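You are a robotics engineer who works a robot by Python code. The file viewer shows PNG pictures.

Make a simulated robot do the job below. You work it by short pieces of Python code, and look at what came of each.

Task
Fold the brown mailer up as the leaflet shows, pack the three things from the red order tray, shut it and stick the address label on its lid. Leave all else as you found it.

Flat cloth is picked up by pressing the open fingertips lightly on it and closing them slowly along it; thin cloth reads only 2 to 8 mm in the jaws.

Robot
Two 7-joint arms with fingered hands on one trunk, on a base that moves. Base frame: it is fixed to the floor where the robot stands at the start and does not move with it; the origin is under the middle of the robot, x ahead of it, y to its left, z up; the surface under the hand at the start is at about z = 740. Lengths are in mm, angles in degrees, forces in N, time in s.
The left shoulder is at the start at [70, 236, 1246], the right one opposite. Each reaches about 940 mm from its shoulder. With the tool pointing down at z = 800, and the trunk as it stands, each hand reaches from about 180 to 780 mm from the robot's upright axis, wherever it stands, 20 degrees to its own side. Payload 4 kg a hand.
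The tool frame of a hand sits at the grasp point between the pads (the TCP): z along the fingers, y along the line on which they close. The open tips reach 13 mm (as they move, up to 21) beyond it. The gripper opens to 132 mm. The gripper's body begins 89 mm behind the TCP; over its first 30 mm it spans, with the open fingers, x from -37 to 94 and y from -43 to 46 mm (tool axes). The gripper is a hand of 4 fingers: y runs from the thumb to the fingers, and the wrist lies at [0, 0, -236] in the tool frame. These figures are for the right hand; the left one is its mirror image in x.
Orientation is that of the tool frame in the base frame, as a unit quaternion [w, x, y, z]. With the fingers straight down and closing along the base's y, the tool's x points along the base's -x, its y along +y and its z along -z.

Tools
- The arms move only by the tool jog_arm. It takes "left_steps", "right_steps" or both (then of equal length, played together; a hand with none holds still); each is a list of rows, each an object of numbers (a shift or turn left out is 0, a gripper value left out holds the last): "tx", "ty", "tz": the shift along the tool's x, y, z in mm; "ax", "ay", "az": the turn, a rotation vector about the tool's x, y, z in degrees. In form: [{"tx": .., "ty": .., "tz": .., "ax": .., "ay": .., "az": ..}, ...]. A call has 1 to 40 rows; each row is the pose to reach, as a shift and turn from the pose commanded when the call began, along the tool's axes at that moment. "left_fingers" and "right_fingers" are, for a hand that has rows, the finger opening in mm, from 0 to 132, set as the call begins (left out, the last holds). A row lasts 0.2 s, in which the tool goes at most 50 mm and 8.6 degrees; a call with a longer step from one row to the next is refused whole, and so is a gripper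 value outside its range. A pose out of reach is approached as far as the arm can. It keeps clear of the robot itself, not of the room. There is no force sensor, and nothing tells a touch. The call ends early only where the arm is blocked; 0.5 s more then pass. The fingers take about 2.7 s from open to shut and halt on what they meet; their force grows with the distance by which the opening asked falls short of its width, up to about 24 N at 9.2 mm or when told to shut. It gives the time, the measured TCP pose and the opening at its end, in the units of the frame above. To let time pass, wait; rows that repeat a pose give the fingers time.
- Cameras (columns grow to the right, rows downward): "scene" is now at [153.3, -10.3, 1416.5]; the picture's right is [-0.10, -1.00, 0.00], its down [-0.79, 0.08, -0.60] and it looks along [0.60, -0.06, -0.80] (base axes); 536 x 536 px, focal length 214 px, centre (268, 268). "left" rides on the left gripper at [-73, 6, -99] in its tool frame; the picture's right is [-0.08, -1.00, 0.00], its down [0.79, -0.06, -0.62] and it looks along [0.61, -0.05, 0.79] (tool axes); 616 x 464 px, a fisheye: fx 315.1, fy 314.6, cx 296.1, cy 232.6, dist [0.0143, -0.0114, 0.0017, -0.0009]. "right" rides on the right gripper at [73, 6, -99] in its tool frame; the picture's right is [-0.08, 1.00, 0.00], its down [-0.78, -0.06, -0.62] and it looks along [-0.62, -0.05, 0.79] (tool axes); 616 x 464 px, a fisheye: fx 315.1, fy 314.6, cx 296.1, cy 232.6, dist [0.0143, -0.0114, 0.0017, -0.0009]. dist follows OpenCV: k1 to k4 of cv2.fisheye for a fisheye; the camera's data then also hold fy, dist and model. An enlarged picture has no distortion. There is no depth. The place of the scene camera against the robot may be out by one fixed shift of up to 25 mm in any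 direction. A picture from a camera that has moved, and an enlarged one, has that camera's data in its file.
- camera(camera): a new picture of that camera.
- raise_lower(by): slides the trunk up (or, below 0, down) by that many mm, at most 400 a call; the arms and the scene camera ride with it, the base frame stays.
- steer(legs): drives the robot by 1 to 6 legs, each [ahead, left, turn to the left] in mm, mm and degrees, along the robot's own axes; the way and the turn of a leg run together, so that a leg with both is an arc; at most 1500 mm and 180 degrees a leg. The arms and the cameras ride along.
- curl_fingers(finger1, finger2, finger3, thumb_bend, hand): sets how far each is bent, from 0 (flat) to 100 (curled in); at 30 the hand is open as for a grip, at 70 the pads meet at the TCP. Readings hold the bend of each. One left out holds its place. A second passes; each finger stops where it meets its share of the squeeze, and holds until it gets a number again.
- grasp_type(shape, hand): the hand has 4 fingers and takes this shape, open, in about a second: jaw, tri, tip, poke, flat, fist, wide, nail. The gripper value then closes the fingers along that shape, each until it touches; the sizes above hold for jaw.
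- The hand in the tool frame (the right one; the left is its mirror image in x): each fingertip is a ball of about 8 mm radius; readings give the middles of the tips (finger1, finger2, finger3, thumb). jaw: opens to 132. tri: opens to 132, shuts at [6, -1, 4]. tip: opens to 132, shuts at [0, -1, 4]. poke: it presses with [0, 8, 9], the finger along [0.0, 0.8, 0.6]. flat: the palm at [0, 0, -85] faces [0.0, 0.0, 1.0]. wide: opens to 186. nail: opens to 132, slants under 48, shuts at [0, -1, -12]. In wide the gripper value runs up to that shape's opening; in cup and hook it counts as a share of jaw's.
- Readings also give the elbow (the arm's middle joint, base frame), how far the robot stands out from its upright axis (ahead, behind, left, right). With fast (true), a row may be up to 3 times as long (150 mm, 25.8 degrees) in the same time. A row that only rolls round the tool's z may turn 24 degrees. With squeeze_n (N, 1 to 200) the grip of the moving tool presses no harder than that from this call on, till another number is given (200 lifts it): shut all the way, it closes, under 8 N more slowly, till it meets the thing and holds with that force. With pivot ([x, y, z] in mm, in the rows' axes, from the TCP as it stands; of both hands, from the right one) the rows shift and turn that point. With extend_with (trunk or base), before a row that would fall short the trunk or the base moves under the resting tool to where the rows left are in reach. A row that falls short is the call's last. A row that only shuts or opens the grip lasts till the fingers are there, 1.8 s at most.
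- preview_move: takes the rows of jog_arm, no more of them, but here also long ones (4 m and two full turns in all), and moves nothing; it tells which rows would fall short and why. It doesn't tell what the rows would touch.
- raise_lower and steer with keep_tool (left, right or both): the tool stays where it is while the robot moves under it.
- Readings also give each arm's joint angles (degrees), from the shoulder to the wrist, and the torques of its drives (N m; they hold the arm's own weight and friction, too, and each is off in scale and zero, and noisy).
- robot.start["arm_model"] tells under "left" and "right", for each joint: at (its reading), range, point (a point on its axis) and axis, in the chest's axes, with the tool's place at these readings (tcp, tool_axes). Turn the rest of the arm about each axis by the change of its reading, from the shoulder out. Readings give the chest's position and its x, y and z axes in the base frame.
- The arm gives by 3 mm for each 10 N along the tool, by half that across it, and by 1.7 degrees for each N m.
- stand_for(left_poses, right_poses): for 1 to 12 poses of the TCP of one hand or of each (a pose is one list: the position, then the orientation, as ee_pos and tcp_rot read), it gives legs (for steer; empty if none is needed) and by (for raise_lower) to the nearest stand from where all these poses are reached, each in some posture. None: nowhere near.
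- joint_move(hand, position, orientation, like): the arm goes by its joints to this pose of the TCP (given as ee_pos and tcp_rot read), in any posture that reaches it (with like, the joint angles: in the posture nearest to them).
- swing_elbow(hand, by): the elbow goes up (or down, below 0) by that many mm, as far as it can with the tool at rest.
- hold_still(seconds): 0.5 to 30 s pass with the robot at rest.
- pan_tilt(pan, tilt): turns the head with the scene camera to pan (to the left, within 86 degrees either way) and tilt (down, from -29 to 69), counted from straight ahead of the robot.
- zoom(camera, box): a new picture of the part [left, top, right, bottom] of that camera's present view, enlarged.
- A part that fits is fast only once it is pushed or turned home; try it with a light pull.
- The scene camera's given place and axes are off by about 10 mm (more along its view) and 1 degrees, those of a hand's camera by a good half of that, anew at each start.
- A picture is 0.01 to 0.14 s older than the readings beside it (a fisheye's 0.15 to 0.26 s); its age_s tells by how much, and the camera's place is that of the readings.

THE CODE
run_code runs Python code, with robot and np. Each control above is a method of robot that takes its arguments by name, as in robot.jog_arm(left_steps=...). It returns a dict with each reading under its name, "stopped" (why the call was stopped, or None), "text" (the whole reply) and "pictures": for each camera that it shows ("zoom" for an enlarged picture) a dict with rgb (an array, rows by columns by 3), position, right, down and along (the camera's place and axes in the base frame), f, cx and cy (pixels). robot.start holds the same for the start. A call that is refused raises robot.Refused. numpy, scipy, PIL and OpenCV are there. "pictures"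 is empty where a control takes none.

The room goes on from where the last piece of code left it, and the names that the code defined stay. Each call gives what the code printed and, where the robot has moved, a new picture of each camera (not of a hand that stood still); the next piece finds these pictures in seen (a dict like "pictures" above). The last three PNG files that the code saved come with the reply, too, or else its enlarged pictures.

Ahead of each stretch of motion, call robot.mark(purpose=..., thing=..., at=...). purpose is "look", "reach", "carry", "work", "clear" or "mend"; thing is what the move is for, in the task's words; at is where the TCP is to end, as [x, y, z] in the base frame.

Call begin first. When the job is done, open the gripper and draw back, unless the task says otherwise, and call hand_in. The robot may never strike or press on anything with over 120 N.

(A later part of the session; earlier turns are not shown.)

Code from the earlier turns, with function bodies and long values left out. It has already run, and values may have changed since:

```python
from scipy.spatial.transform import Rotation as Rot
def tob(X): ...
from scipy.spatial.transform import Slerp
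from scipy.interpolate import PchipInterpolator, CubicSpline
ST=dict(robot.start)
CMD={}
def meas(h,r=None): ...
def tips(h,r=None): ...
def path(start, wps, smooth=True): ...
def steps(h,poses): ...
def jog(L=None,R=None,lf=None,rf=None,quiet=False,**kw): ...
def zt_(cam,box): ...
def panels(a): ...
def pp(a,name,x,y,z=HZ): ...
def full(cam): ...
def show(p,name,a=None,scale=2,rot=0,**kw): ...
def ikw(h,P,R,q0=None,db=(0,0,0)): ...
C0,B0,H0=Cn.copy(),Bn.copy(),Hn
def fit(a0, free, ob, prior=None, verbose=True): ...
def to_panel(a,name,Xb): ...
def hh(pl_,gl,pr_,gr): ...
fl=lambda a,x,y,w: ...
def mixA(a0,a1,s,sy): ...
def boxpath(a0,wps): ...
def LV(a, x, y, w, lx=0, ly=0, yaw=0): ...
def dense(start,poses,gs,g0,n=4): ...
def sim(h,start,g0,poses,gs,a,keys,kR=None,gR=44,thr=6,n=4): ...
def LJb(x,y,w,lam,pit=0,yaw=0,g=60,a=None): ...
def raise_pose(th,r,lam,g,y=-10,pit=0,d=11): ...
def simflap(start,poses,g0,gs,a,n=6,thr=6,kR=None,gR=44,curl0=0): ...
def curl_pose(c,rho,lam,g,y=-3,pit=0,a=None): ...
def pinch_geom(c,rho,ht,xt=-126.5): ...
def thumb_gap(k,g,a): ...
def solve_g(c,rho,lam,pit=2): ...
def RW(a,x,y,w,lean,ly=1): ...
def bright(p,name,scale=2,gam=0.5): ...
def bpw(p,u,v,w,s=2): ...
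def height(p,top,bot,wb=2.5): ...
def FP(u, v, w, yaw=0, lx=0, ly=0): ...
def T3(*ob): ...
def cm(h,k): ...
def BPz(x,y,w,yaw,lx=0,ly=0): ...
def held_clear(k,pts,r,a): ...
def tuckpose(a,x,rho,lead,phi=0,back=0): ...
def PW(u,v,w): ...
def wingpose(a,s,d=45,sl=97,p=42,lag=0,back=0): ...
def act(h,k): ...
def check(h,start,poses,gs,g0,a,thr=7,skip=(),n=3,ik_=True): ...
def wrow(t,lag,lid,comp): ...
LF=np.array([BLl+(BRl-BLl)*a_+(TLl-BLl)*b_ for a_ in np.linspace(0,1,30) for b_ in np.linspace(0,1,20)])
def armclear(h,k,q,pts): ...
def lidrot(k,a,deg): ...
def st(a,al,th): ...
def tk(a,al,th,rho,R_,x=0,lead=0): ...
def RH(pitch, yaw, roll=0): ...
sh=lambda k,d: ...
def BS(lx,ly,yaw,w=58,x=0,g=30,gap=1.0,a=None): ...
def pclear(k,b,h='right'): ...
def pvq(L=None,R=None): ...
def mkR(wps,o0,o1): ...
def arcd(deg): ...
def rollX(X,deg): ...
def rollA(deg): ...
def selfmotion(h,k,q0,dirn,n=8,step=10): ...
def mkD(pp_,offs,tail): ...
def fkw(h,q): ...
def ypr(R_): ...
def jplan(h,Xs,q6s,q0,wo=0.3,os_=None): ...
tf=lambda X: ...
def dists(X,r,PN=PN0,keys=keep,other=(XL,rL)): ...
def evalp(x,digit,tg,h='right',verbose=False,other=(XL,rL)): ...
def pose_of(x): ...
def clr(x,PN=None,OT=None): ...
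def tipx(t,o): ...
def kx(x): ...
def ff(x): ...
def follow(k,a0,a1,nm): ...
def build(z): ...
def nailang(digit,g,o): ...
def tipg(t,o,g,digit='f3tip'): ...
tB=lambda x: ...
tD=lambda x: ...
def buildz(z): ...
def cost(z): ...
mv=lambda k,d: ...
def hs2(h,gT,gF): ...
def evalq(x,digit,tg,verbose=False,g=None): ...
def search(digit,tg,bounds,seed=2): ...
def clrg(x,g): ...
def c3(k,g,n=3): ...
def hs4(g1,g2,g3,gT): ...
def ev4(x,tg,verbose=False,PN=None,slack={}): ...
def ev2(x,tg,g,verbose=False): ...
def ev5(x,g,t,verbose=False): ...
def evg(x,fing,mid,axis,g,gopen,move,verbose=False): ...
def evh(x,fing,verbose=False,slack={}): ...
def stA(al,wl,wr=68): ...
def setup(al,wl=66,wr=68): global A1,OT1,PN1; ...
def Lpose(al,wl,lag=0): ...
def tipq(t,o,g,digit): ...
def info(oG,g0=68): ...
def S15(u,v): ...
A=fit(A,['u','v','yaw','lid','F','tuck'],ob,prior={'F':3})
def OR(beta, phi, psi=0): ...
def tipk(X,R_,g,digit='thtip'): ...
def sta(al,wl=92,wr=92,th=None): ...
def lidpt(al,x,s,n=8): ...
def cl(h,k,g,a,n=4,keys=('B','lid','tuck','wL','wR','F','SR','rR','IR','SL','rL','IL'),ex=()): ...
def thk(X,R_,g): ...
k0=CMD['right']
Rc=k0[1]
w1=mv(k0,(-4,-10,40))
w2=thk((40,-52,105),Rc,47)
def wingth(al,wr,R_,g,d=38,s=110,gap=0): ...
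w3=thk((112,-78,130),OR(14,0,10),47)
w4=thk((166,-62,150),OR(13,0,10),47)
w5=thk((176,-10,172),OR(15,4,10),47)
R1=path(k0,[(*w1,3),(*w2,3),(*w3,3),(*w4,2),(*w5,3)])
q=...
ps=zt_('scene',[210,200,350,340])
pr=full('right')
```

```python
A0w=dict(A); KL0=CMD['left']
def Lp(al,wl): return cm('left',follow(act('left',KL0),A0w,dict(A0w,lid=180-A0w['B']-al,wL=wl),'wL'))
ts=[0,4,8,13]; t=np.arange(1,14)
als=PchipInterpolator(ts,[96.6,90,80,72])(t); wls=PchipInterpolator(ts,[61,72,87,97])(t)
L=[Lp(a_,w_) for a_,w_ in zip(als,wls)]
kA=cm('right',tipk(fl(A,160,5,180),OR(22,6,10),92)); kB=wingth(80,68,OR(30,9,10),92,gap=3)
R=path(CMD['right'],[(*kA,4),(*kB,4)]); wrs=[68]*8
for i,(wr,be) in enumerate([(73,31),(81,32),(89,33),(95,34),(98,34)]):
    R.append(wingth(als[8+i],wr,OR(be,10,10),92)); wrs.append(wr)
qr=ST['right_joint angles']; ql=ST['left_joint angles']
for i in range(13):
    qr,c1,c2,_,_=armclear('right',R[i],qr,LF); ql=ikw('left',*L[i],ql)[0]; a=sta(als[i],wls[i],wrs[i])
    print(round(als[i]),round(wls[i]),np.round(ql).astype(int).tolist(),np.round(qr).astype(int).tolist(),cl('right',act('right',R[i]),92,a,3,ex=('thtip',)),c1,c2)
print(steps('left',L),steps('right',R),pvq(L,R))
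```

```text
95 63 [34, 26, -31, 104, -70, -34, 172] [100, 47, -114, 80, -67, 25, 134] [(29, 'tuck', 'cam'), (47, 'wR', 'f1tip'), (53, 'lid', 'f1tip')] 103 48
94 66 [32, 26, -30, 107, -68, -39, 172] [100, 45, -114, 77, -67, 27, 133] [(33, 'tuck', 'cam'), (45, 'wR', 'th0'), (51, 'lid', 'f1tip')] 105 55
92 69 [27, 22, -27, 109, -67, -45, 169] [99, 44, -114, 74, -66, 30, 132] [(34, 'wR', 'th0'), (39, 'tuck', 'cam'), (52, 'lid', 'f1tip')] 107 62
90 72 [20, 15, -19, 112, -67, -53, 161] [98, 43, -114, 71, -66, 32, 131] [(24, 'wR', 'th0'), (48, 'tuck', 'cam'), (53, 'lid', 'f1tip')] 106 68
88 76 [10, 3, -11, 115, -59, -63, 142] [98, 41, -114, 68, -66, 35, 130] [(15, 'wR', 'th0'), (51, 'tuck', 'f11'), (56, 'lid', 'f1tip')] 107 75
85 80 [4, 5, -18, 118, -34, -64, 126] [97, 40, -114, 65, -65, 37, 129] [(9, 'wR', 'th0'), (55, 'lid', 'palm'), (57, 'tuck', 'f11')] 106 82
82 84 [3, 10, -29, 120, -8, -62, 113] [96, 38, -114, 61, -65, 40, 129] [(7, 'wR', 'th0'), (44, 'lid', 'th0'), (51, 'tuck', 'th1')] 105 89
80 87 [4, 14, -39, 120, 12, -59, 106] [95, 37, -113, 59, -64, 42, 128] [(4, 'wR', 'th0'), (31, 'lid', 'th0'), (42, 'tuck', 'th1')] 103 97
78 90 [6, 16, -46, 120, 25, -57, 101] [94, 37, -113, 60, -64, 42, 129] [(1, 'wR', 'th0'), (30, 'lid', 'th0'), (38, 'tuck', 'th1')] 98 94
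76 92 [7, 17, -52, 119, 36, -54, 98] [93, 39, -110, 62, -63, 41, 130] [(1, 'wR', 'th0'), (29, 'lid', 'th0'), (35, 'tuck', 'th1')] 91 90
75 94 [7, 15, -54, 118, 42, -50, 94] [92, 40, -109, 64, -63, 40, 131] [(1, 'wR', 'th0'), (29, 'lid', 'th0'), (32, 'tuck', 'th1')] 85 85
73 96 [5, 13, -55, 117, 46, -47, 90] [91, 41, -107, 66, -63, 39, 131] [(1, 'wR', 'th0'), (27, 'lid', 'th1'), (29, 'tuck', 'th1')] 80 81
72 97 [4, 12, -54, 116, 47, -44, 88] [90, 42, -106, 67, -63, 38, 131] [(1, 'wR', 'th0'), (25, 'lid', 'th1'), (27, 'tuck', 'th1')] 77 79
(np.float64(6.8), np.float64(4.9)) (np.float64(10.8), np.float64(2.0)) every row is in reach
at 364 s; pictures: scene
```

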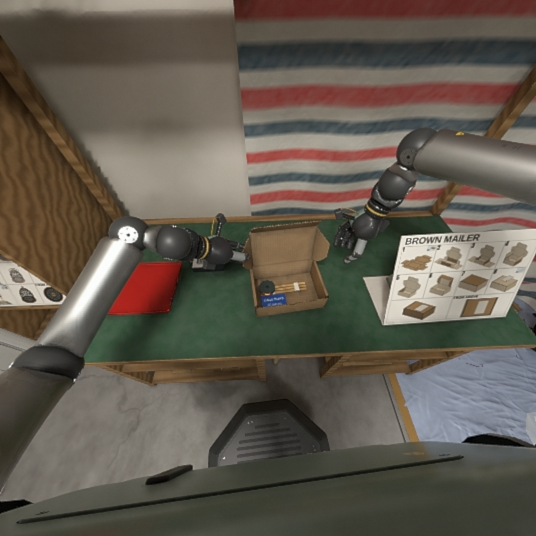

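```python
ts=[0,5,12,18]; t=np.arange(1,19)
als=PchipInterpolator(ts,[96.6,90,80,72])(t); wls=PchipInterpolator(ts,[61,72,87,97])(t)
L=[Lp(a_,w_) for a_,w_ in zip(als,wls)]
R=path(CMD['right'],[(*kA,6),(*kB,6)])
for i,(wr,be) in enumerate([(72,31),(78,31.7),(85,32.4),(91,33),(96,33.6),(98,34)]): R.append(wingth(als[12+i],wr,OR(be,10,10),92))
print(steps('left',L),steps('right',R))
robot.mark(purpose='work',thing='lid: fold both wings in and lower it',at=L[-1][0].tolist())
r=jog(L,R,rf=92)
A=sta(72,97,98)
ps=zt_('scene',[210,200,350,340]); show(ps,'s.png',A,scale=2,names=['lid','wL','wR','tuck','B','F','floor'])
pr=full('right'); show(pr,'r.png',A,scale=1.5,names=['lid','wL','wR','tuck','B','F','floor'])
pl=full('left'); show(pl,'l.png',A,scale=1.5,names=['lid','wL','wR','tuck','B','F','floor'])
```

```text
(np.float64(3.6), np.float64(2.7)) (np.float64(7.7), np.float64(1.3))
left tcp [-56.7 179.1 153.5] err [-2.6  1.8 -0.9] rot err [-0.1  0.5 -0.1] open 0.1 q [22, 22, -75, 115, 61, -52, 101] 
    tips [[-60.1, 192.7, 172.7], [-57.3, 179.8, 152.6], [-55.2, 168.5, 133.4], [-44.3, 183.2, 151.9]] bend [72.0, 74.0, 75.0, 70.0]
right tcp [166.  259.6 163.7] err [-2.5  0.6  2.1] rot err [ 0.4 -0.   0.4] open 92.3 q [87, 42, -99, 66, -68, 34, 128] 
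    tips [[147.0, 314.9, 161.5], [166.7, 311.9, 150.9], [185.7, 308.9, 138.4], [160.5, 204.5, 169.5]] bend [42.0, 42.0, 42.0, 42.0]
at 368 s; pictures: scene, right, left, s.png, r.png, l.png
```

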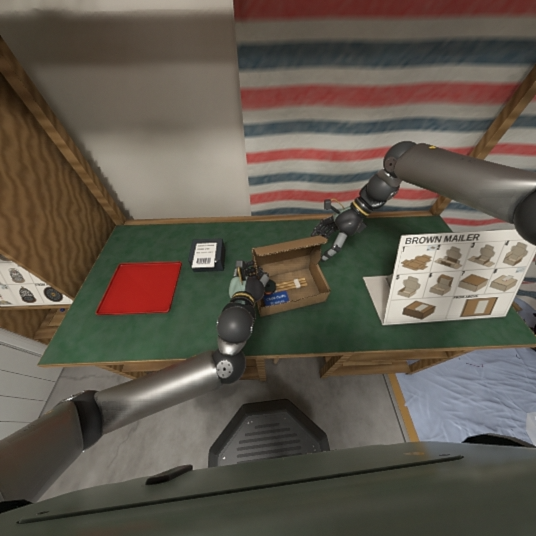

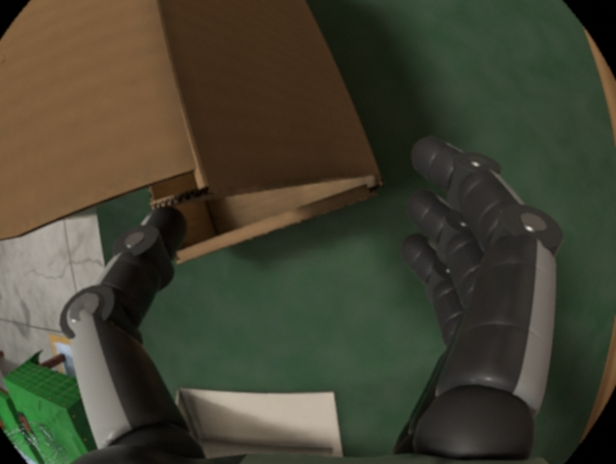

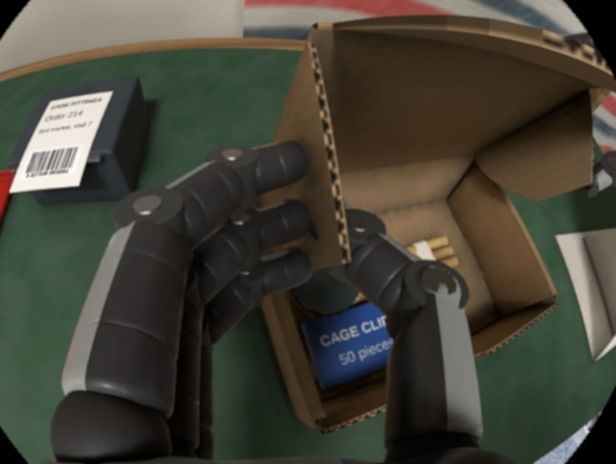

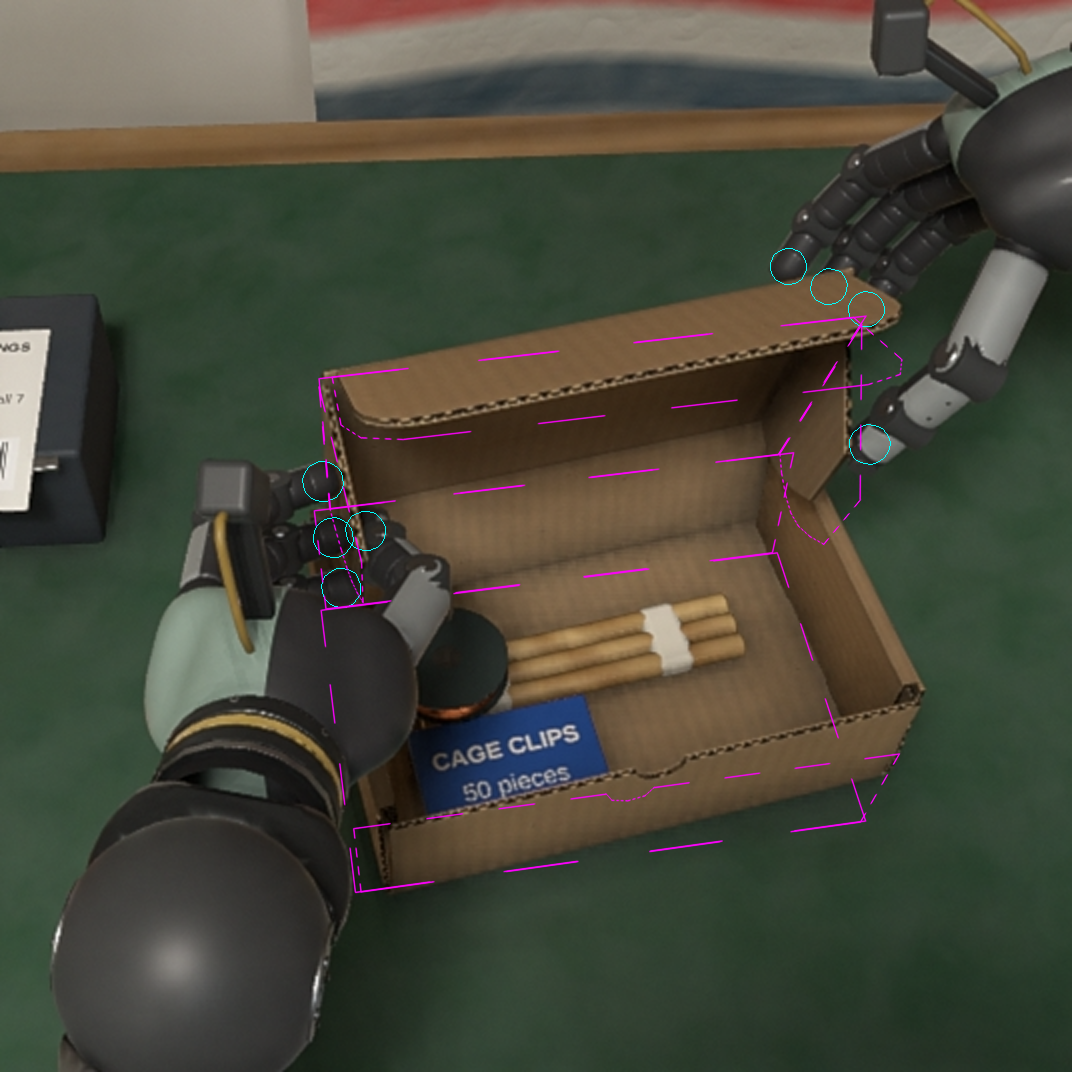

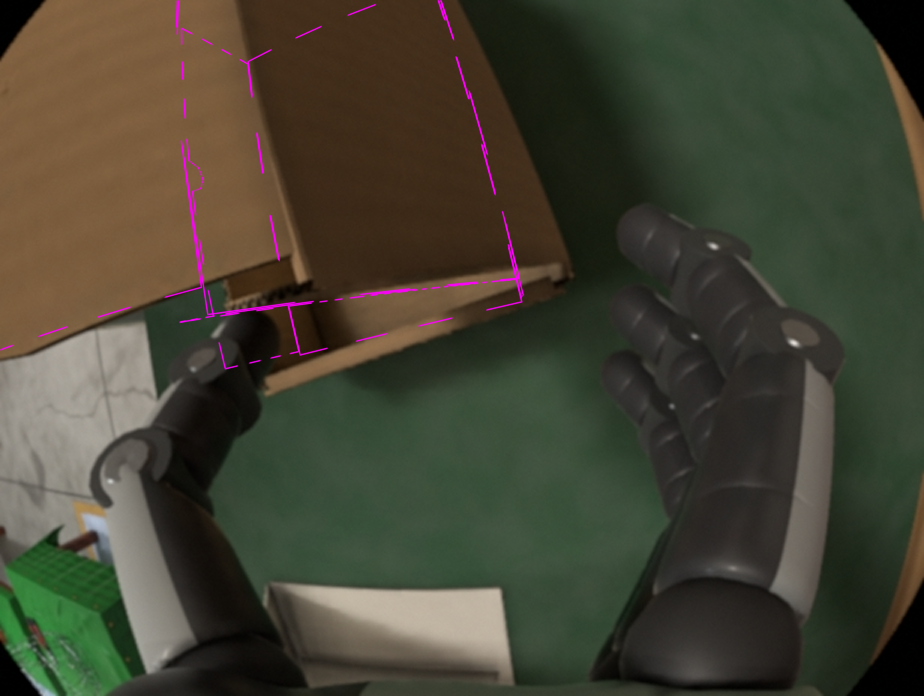

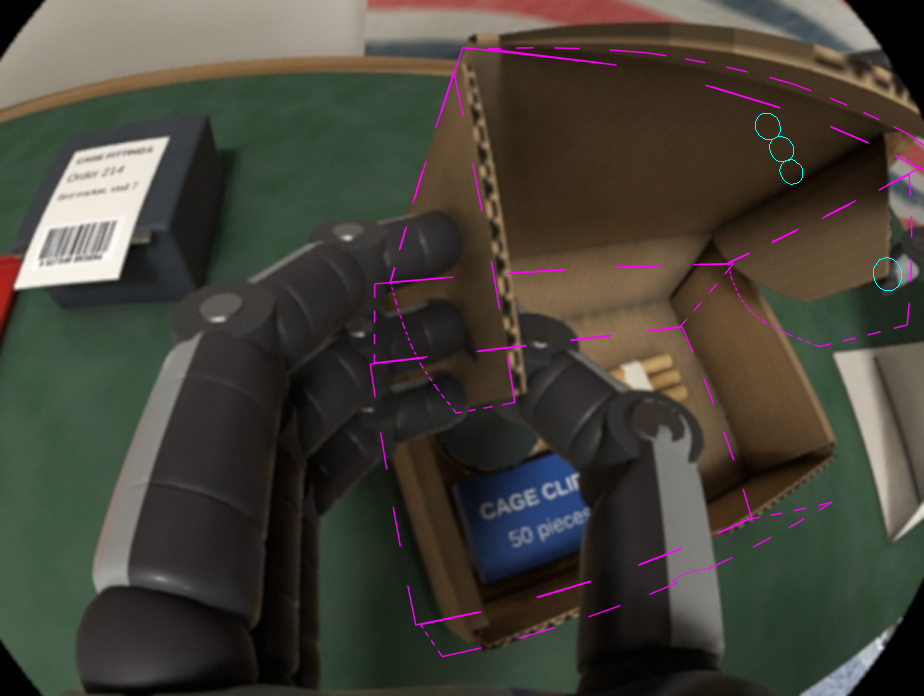

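```python
ob=[(ps,2,'F',-114.5,-150.5,386,826),(ps,2,'F',114.5,-150.5,915,703),(ps,2,'floor',-114.5,-76,390,888),(ps,2,'floor',114.5,-76,886,775),
    (ps,2,'lid',-107,300,328,376),(ps,2,'lid',107,300,848,271),(ps,2,'B',107,151,763,422),(ps,2,'wR',172.5,271,849,452),(ps,2,'wR',172.5,215,812,498),
    (ps,2,'tuck',-82,370,385,423),(ps,2,'tuck',82,370,868,332),
    (pl,1.5,'wL',-172.5,271,521,392),(pl,1.5,'lid',-107,300,472,42),(pl,1.5,'wR',172.5,271,892,281),(pl,1.5,'wR',172.5,215,806,300),(pl,1.5,'B',107,151,713,236),(pl,1.5,'F',114.5,-150.5,830,455),(pl,1.5,'F',-114.5,-150.5,484,646),
    (pr,1.5,'lid',107,300,303,280),(pr,1.5,'wR',172.5,271,229,303),(pr,1.5,'B',114.5,151,569,277)]
A=fit(A,['u','v','yaw','B','lid','F','tuck','wL','wR'],ob,prior={'F':3,'B':3}); Tb=panels(A)['floor'][0][:3,:3]; print('alpha',180-A['B']-A['lid'])
print(to_panel(A,'wR',tob(tips('right'))[3]).round(1),to_panel(A,'wL',tob(tips('left'))).round(1))
show(ps,'s.png',A,scale=2,names=['lid','wL','wR','tuck','B','F','floor'])
show(pr,'r.png',A,scale=1.5,names=['lid','wL','wR','tuck','B','F','floor'])
show(pl,'l.png',A,scale=1.5,names=['lid','wL','wR','tuck','B','F','floor'])
```

```text
{'u': 56.2, 'v': 193.5, 'yaw': 12.0, 'B': 86.1, 'lid': 20.8, 'F': 86.4, 'tuck': 44.1, 'wL': 90.8, 'wR': 102.0} res [1.7, 1.5, 1.3, 6.3, 1.9, 1.5, 1.3, 0.3, 1.6, 13.9, 1.2, 0.3, 0.4, 1.8, 5.4, 3.7, 2.7, 1.6, 2.7, 2.1, 0.3]
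alpha 73.10000000000001
[167.3 266.6  -8.6] [[-134.1  259.7   -5.8]
 [-152.6  244.3   -6. ]
 [-169.2  229.3   -6.5]
 [-152.5  243.4    7.4]]
at 368 s; pictures: s.png, r.png, l.png
```

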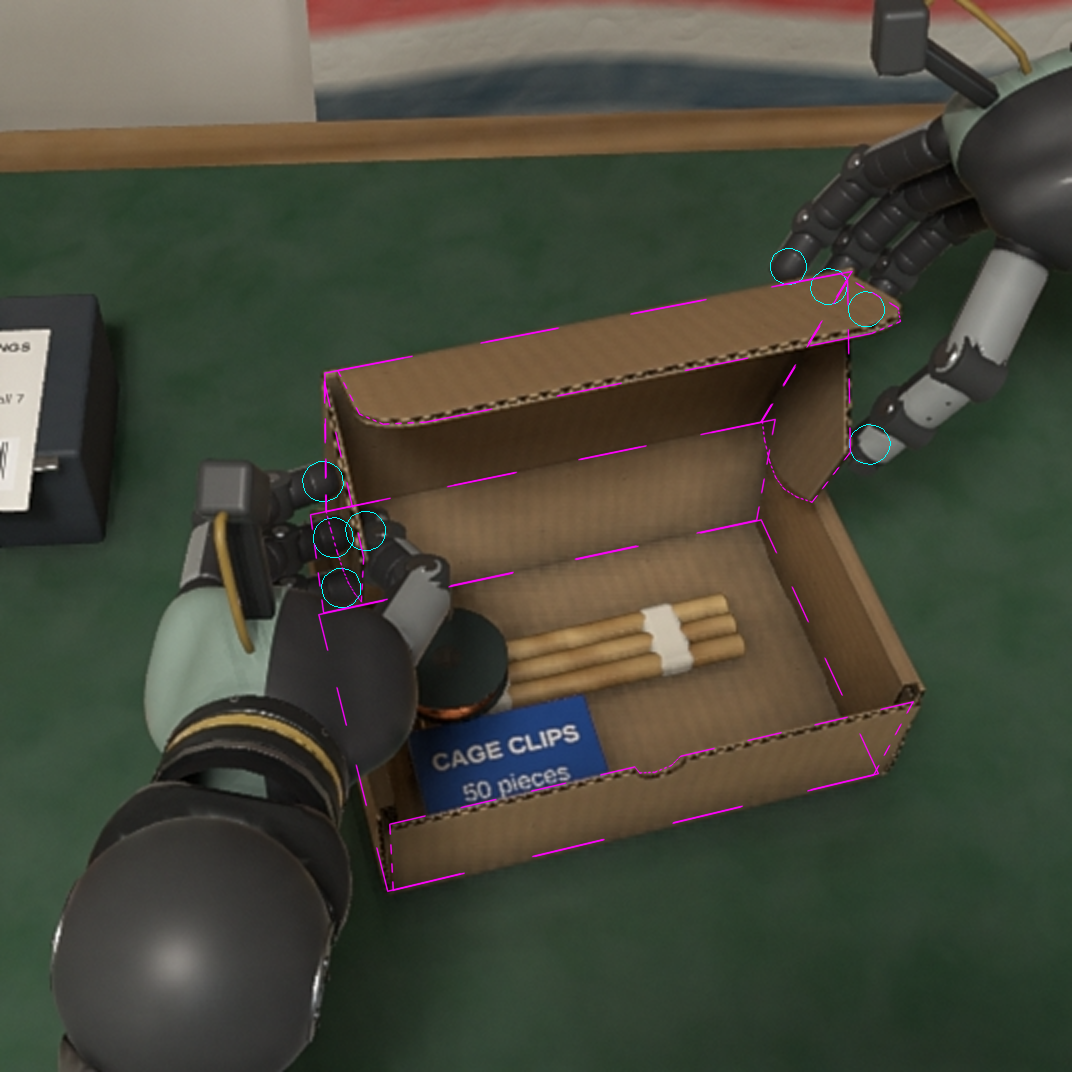

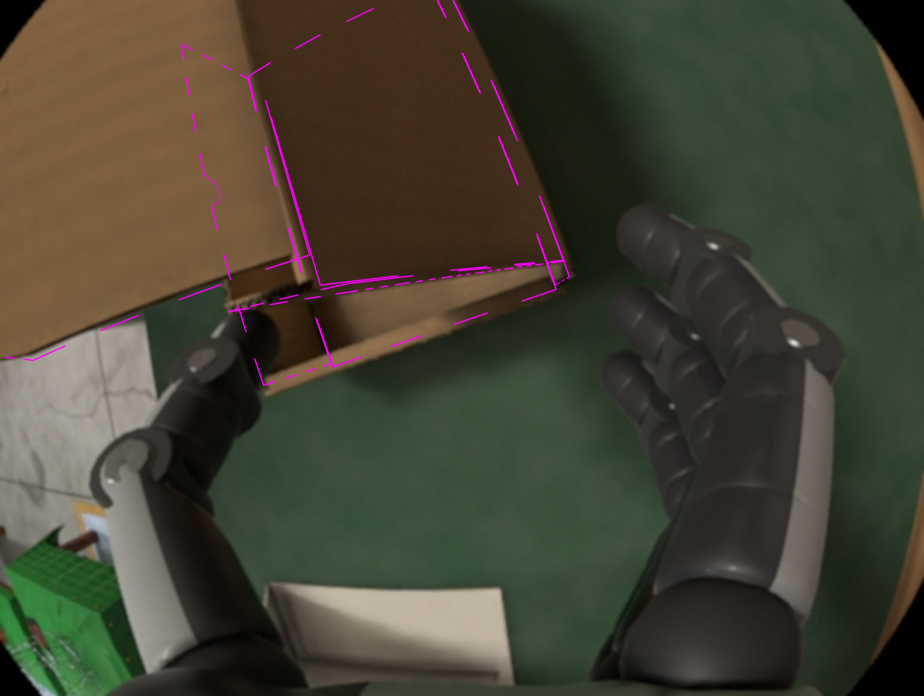

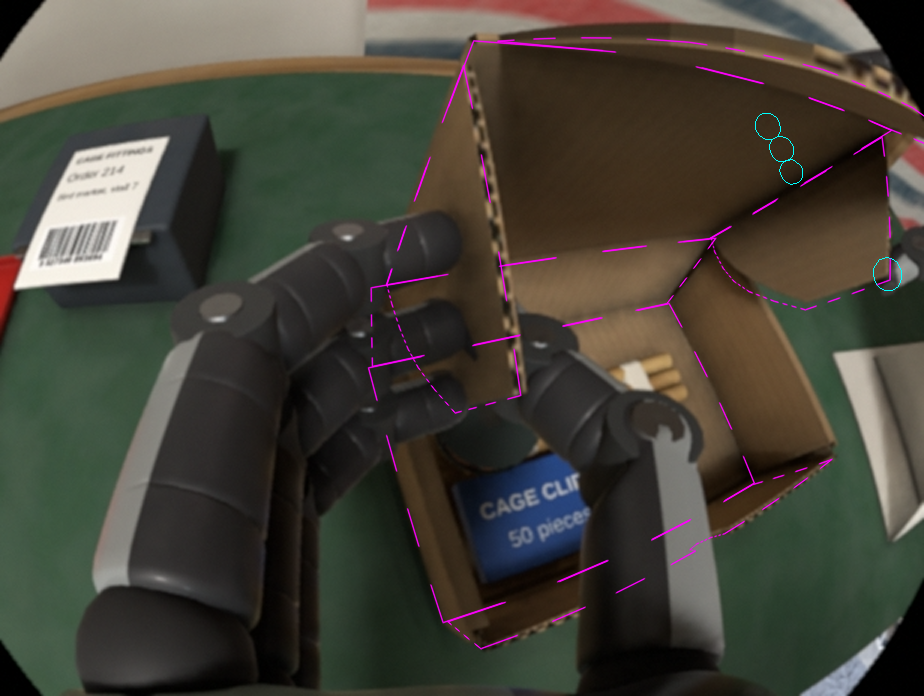

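```python
xw=to_panel(A,'wR',tob(tips('right'))[3]); R_c=CMD['right'][1]
n=8; u_=(1-np.cos(np.pi*np.arange(1,n+1)/n))/2
als=72+(48-72)*u_
L=[Lp(a_,97-1*x) for a_,x in zip(als,u_)]
def thw(al,wr,d,s,R_): return tipk(pp(sta(al,wr=wr),'wR',107+d,151+s,xw[2]),R_,92)
kk=thw(73.1,102,xw[0]-107,xw[1]-151,R_c); dP=CMD['right'][0]-kk[0]; print((dP@B0).round(1))
Rs=Slerp([0,1],Rot.from_matrix(np.array([R_c,OR(38,6,12)])))(u_).as_matrix()
R=[]
for a_,x,R_ in zip(als,u_,Rs):
    k=thw(a_+1.1,102-4*x,xw[0]-107-4*x,xw[1]-151-3*x,R_); R.append((k[0]+dP,R_))
qr=ST['right_joint angles']; ql=ST['left_joint angles']
for i in range(n):
    qr,c1,c2,_,_=armclear('right',R[i],qr,LF); ql=ikw('left',*L[i],ql)[0]; a=sta(als[i]+1.1,92,102-4*u_[i])
    print(round(als[i]),np.round(ql).astype(int).tolist(),np.round(qr).astype(int).tolist(),cl('right',act('right',R[i]),92,a,3,ex=('thtip','th0')),c1,c2,cl('left',act('left',L[i]),4,a,2,keys=('lid','tuck','F','SL','rL','IL')))
print(steps('left',L),steps('right',R),pvq(L,R))
```

```text
[ 2.  -0.6 -1.6]
71 [4, 13, -55, 115, 48, -43, 89] [90, 42, -106, 66, -62, 38, 131] [(11, 'wR', 'th1'), (30, 'lid', 'palm'), (30, 'tuck', 'th2')] 76 77 [(18, 'lid', 'f1tip'), (40, 'tuck', 'f1tip')]
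68 [2, 12, -54, 115, 46, -38, 89] [89, 43, -105, 67, -62, 37, 131] [(10, 'wR', 'th1'), (30, 'tuck', 'th2'), (31, 'lid', 'palm')] 69 71 [(18, 'lid', 'f1tip'), (39, 'rL', 'f3tip')]
65 [0, 13, -55, 113, 45, -31, 89] [88, 44, -104, 68, -62, 37, 130] [(10, 'wR', 'th1'), (30, 'lid', 'f2tip'), (31, 'tuck', 'th2')] 59 63 [(19, 'lid', 'f1tip'), (34, 'rL', 'f3tip')]
60 [-3, 13, -54, 111, 44, -22, 90] [86, 45, -103, 69, -61, 36, 128] [(9, 'wR', 'th1'), (27, 'lid', 'f2tip'), (32, 'tuck', 'th2')] 49 53 [(19, 'lid', 'f1tip'), (27, 'rL', 'f3tip')]
55 [-4, 13, -54, 108, 43, -14, 91] [84, 46, -101, 70, -60, 35, 127] [(9, 'wR', 'th1'), (25, 'lid', 'f2tip'), (30, 'B', 'f3tip')] 37 44 [(20, 'lid', 'f1tip'), (20, 'rL', 'f3tip')]
52 [-5, 13, -54, 105, 43, -7, 91] [83, 47, -100, 70, -60, 35, 125] [(9, 'wR', 'th1'), (22, 'lid', 'f2tip'), (30, 'B', 'f3tip')] 27 37 [(15, 'rL', 'f3tip'), (16, 'SL', 'f3tip')]
49 [-6, 13, -54, 102, 42, -2, 92] [82, 47, -99, 70, -59, 34, 124] [(9, 'wR', 'th1'), (20, 'lid', 'f1tip'), (28, 'SR', 'f3tip')] 22 33 [(11, 'rL', 'f3tip'), (12, 'SL', 'f3tip')]
48 [-6, 13, -54, 101, 42, -1, 92] [81, 47, -99, 70, -59, 34, 124] [(9, 'wR', 'th1'), (20, 'lid', 'f1tip'), (27, 'SR', 'f3tip')] 19 32 [(9, 'rL', 'f3tip'), (10, 'SL', 'f3tip')]
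(np.float64(8.5), np.float64(4.6)) (np.float64(9.2), np.float64(1.3)) every row is in reach
at 368 s; pictures: scene
```

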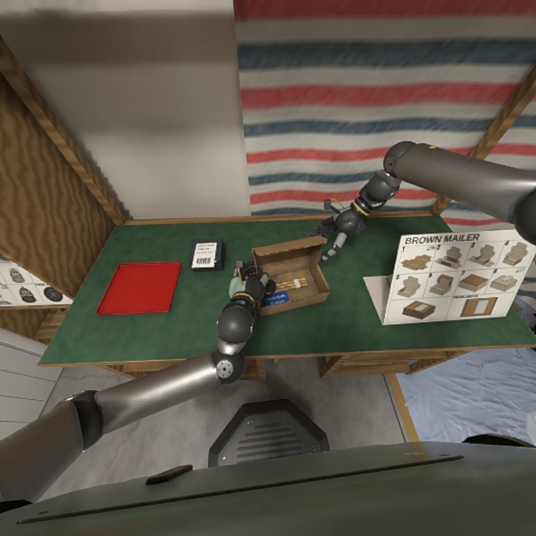

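```python
Rs=Slerp([0,1],Rot.from_matrix(np.array([R_c,OR(32,10,8)])))(u_).as_matrix()
R=[]
for a_,x,R_ in zip(als,u_,Rs):
    k=thw(a_+1.1,102-4*x,xw[0]-107-4*x,xw[1]-151-3*x,R_); R.append((k[0]+dP,R_))
qr,c1,c2,_,_=armclear('right',R[-1],ST['right_joint angles'],LF); print(c1,c2,cl('right',act('right',R[-1]),92,sta(49,92,98),4,ex=('thtip','th0')))
assert c1>25
robot.mark(purpose='work',thing='lid: lower it with the wings inside the side walls',at=L[-1][0].tolist())
r=jog(L,R)
A=sta(49,92,98)
NM=['lid','wL','wR','tuck','B','F','floor']
ps=zt_('scene',[210,200,350,340]); show(ps,'s.png',A,scale=2,names=NM)
pr=full('right'); show(pr,'r.png',A,scale=1.5,names=NM)
pl=full('left'); show(pl,'l.png',A,scale=1.5,names=NM)
```

```text
50 64 [(7, 'wR', 'th1'), (11, 'lid', 'f2tip'), (17, 'rR', 'f2tip'), (19, 'SR', 'f2tip')]
left tcp [-56.3 154.2 116.4] err [-4.1  2.3 -1.7] rot err [-0.2  0.5 -0. ] open 0.1 q [17, 22, -86, 98, 70, -15, 105] 
    tips [[-58.4, 158.9, 139.6], [-56.9, 155.2, 115.9], [-56.1, 152.6, 93.7], [-43.9, 158.5, 115.8]] bend [72.0, 74.0, 75.0, 70.0]
right tcp [167.2 235.8 117.7] err [-3.4 -0.2  1.3] rot err [0.4 0.  0.3] open 92.3 q [86, 40, -106, 65, -66, 36, 121] 
    tips [[140.7, 287.9, 114.8], [160.9, 287.7, 104.7], [180.4, 287.4, 92.8], [169.5, 180.4, 123.5]] bend [42.0, 42.0, 42.0, 42.0]
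at 370 s; pictures: scene, right, left, s.png, r.png, l.png
```

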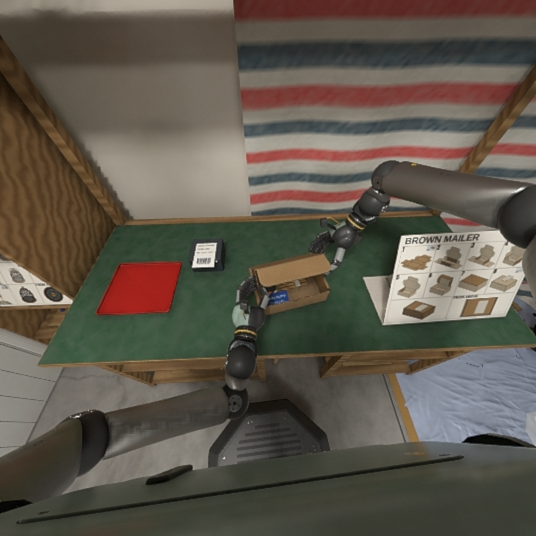

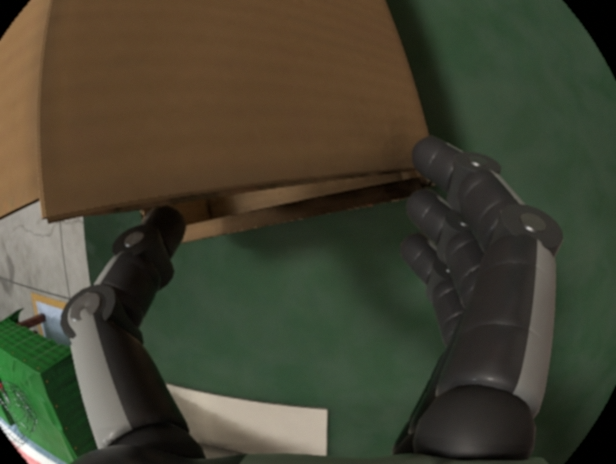

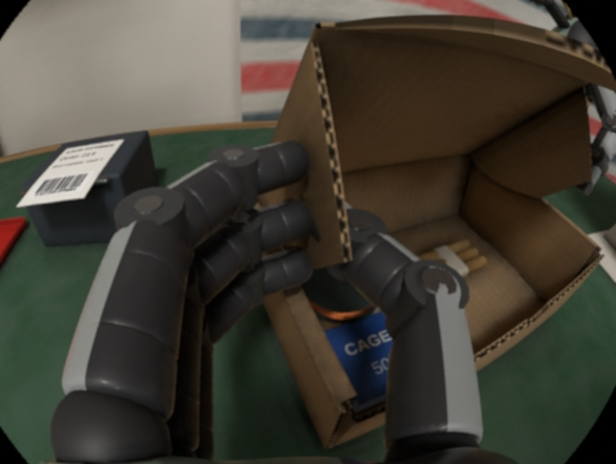

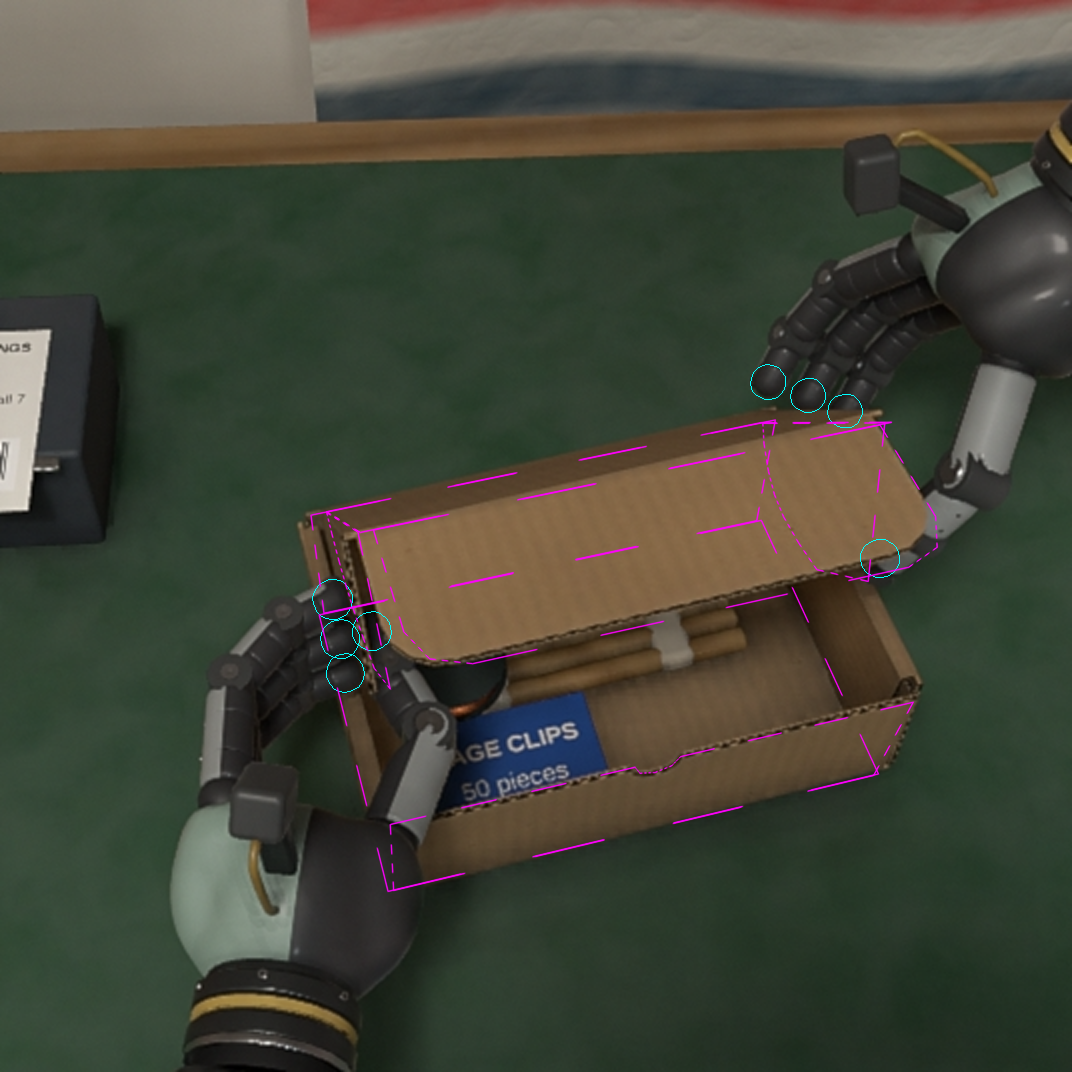

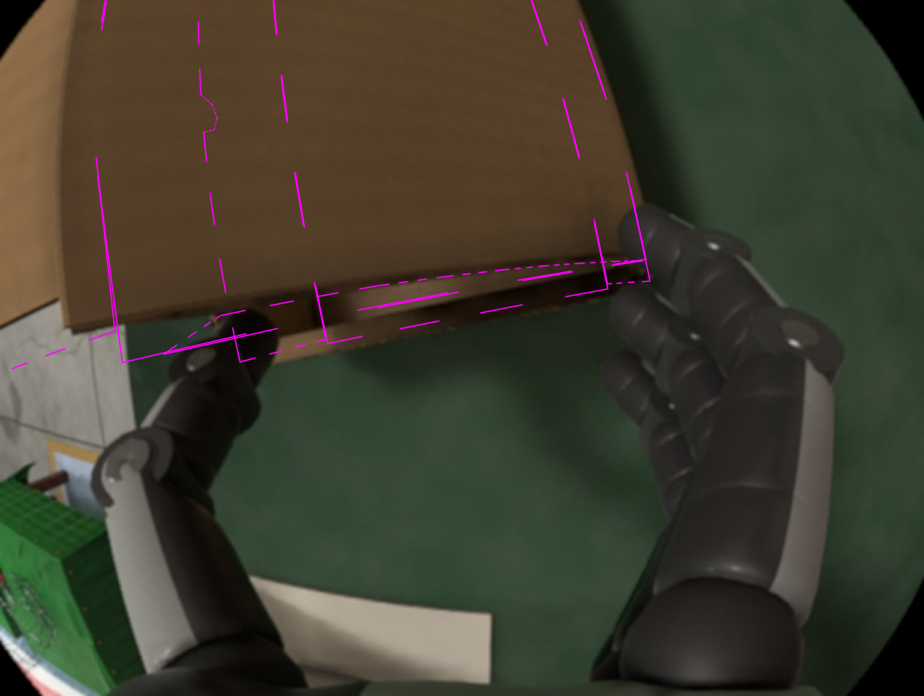

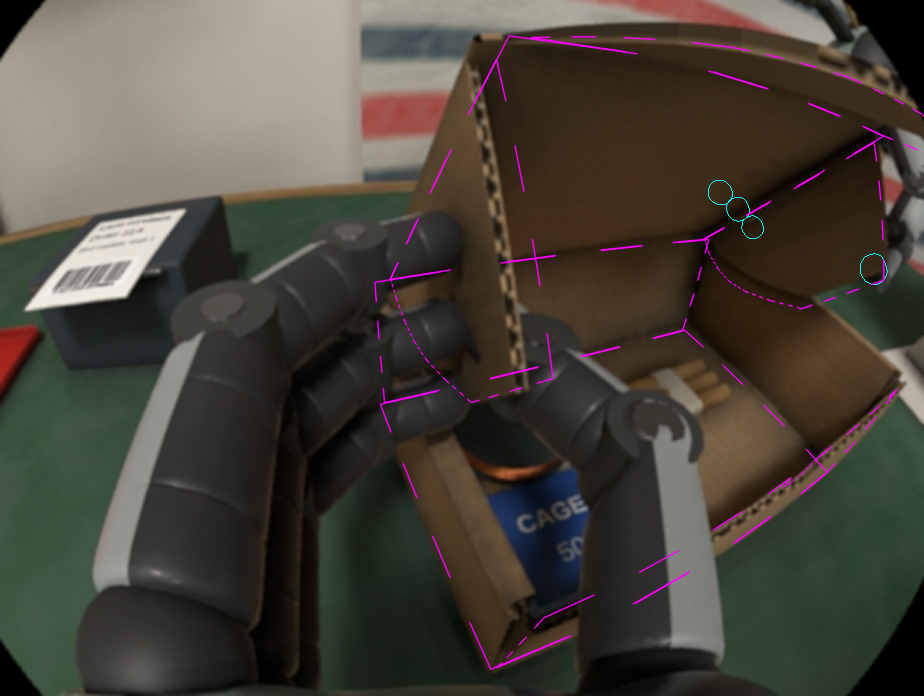

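```python
z1=zt_('scene',[240,258,280,298]); bright(z1,'z.png',scale=1.5,gam=0.7)
z2=zt_('left',[230,160,380,330]); bright(z2,'z2.png',scale=1.3,gam=0.6)
ob=[(ps,2,'F',114.5,-150.5,914,699),(ps,2,'floor',114.5,-76,884,769),
    (ps,2,'lid',-107,300,347,536),(ps,2,'lid',107,300,881,411),(ps,2,'B',114.5,151,773,409),(ps,2,'B',-114.5,151,308,516),
    (ps,2,'tuck',82,370,905,555),
    (pl,1.5,'wL',-172.5,271,521,390),(pl,1.5,'lid',-107,300,478,38),(pl,1.5,'wR',172.5,271,888,272),(pl,1.5,'wR',172.5,215,815,299),(pl,1.5,'B',107,151,705,234),(pl,1.5,'F',114.5,-150.5,903,381),(pl,1.5,'floor',-114.5,-76,497,669),
    (pr,1.5,'lid',107,300,70,329)]
A1=fit(A,['u','v','yaw','B','lid','F','tuck','wL','wR'],ob,prior={'F':3,'B':3})
A2=fit(A,['u','v','w','roll','pitch','yaw','B','lid','F','tuck','wL','wR'],ob,prior={'F':3,'B':3})
```

```text
{'u': 55.2, 'v': 193.7, 'yaw': 12.7, 'B': 85.3, 'lid': 45.6, 'F': 85.6, 'tuck': 42.0, 'wL': 85.3, 'wR': 78.4} res [1.0, 6.2, 4.3, 3.0, 4.1, 0.8, 0.6, 1.3, 5.8, 1.3, 1.5, 6.5, 6.8, 0.3, 10.8]
{'u': 57.6, 'v': 192.3, 'w': 3.5, 'roll': -2.1, 'pitch': -0.0, 'yaw': 11.8, 'B': 85.4, 'lid': 45.6, 'F': 86.4, 'tuck': 40.5, 'wL': 88.1, 'wR': 91.1} res [0.9, 2.3, 0.7, 1.8, 1.9, 0.5, 2.6, 0.3, 1.0, 3.0, 2.1, 2.0, 0.8, 1.0, 1.3]
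at 370 s; pictures: z.png, z2.png
```

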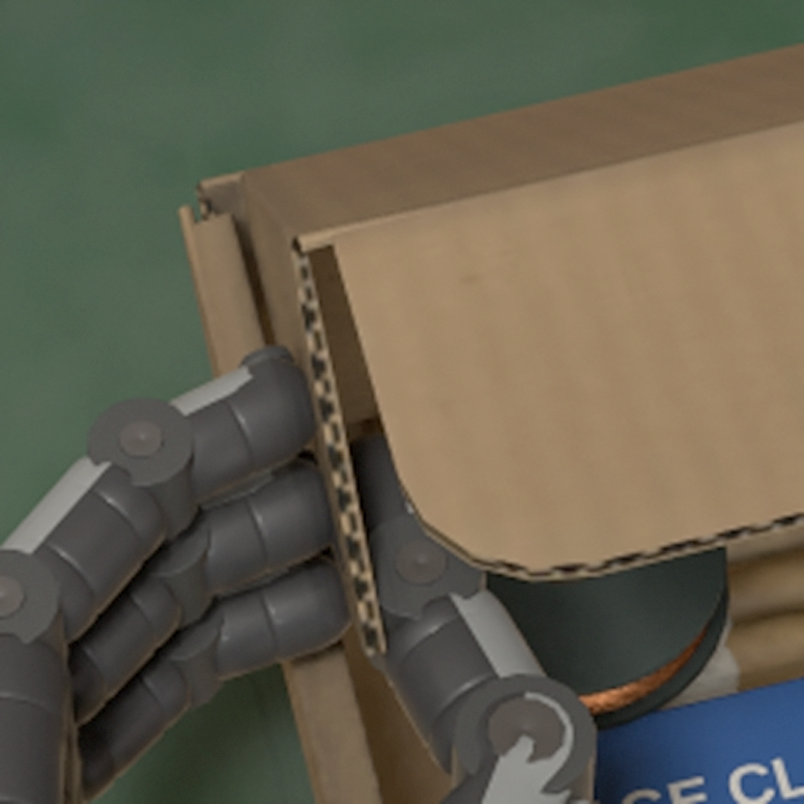

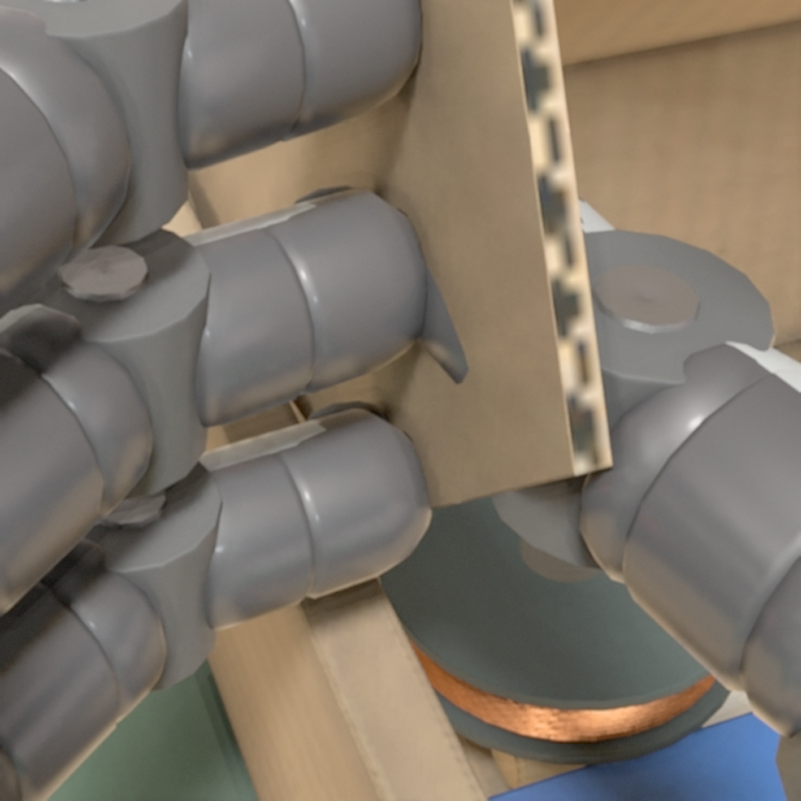

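```python
z2=zt_('left',[450,110,616,276]); bright(z2,'z2.png',scale=1.4,gam=0.5)
z3=zt_('right',[130,110,450,280]); bright(z3,'z3.png',scale=1.6,gam=0.5)
print(to_panel(A2,'wR',tob(tips('right'))[3]).round(1),to_panel(A2,'wL',tob(tips('left'))).round(1))
```

```text
[168.8 257.4  -4.1] [[-133.8  259.1   -6. ]
 [-152.3  243.8   -5.5]
 [-169.   228.9   -5.5]
 [-151.8  243.     7.9]]
at 370 s; pictures: z2.png, z3.png
```

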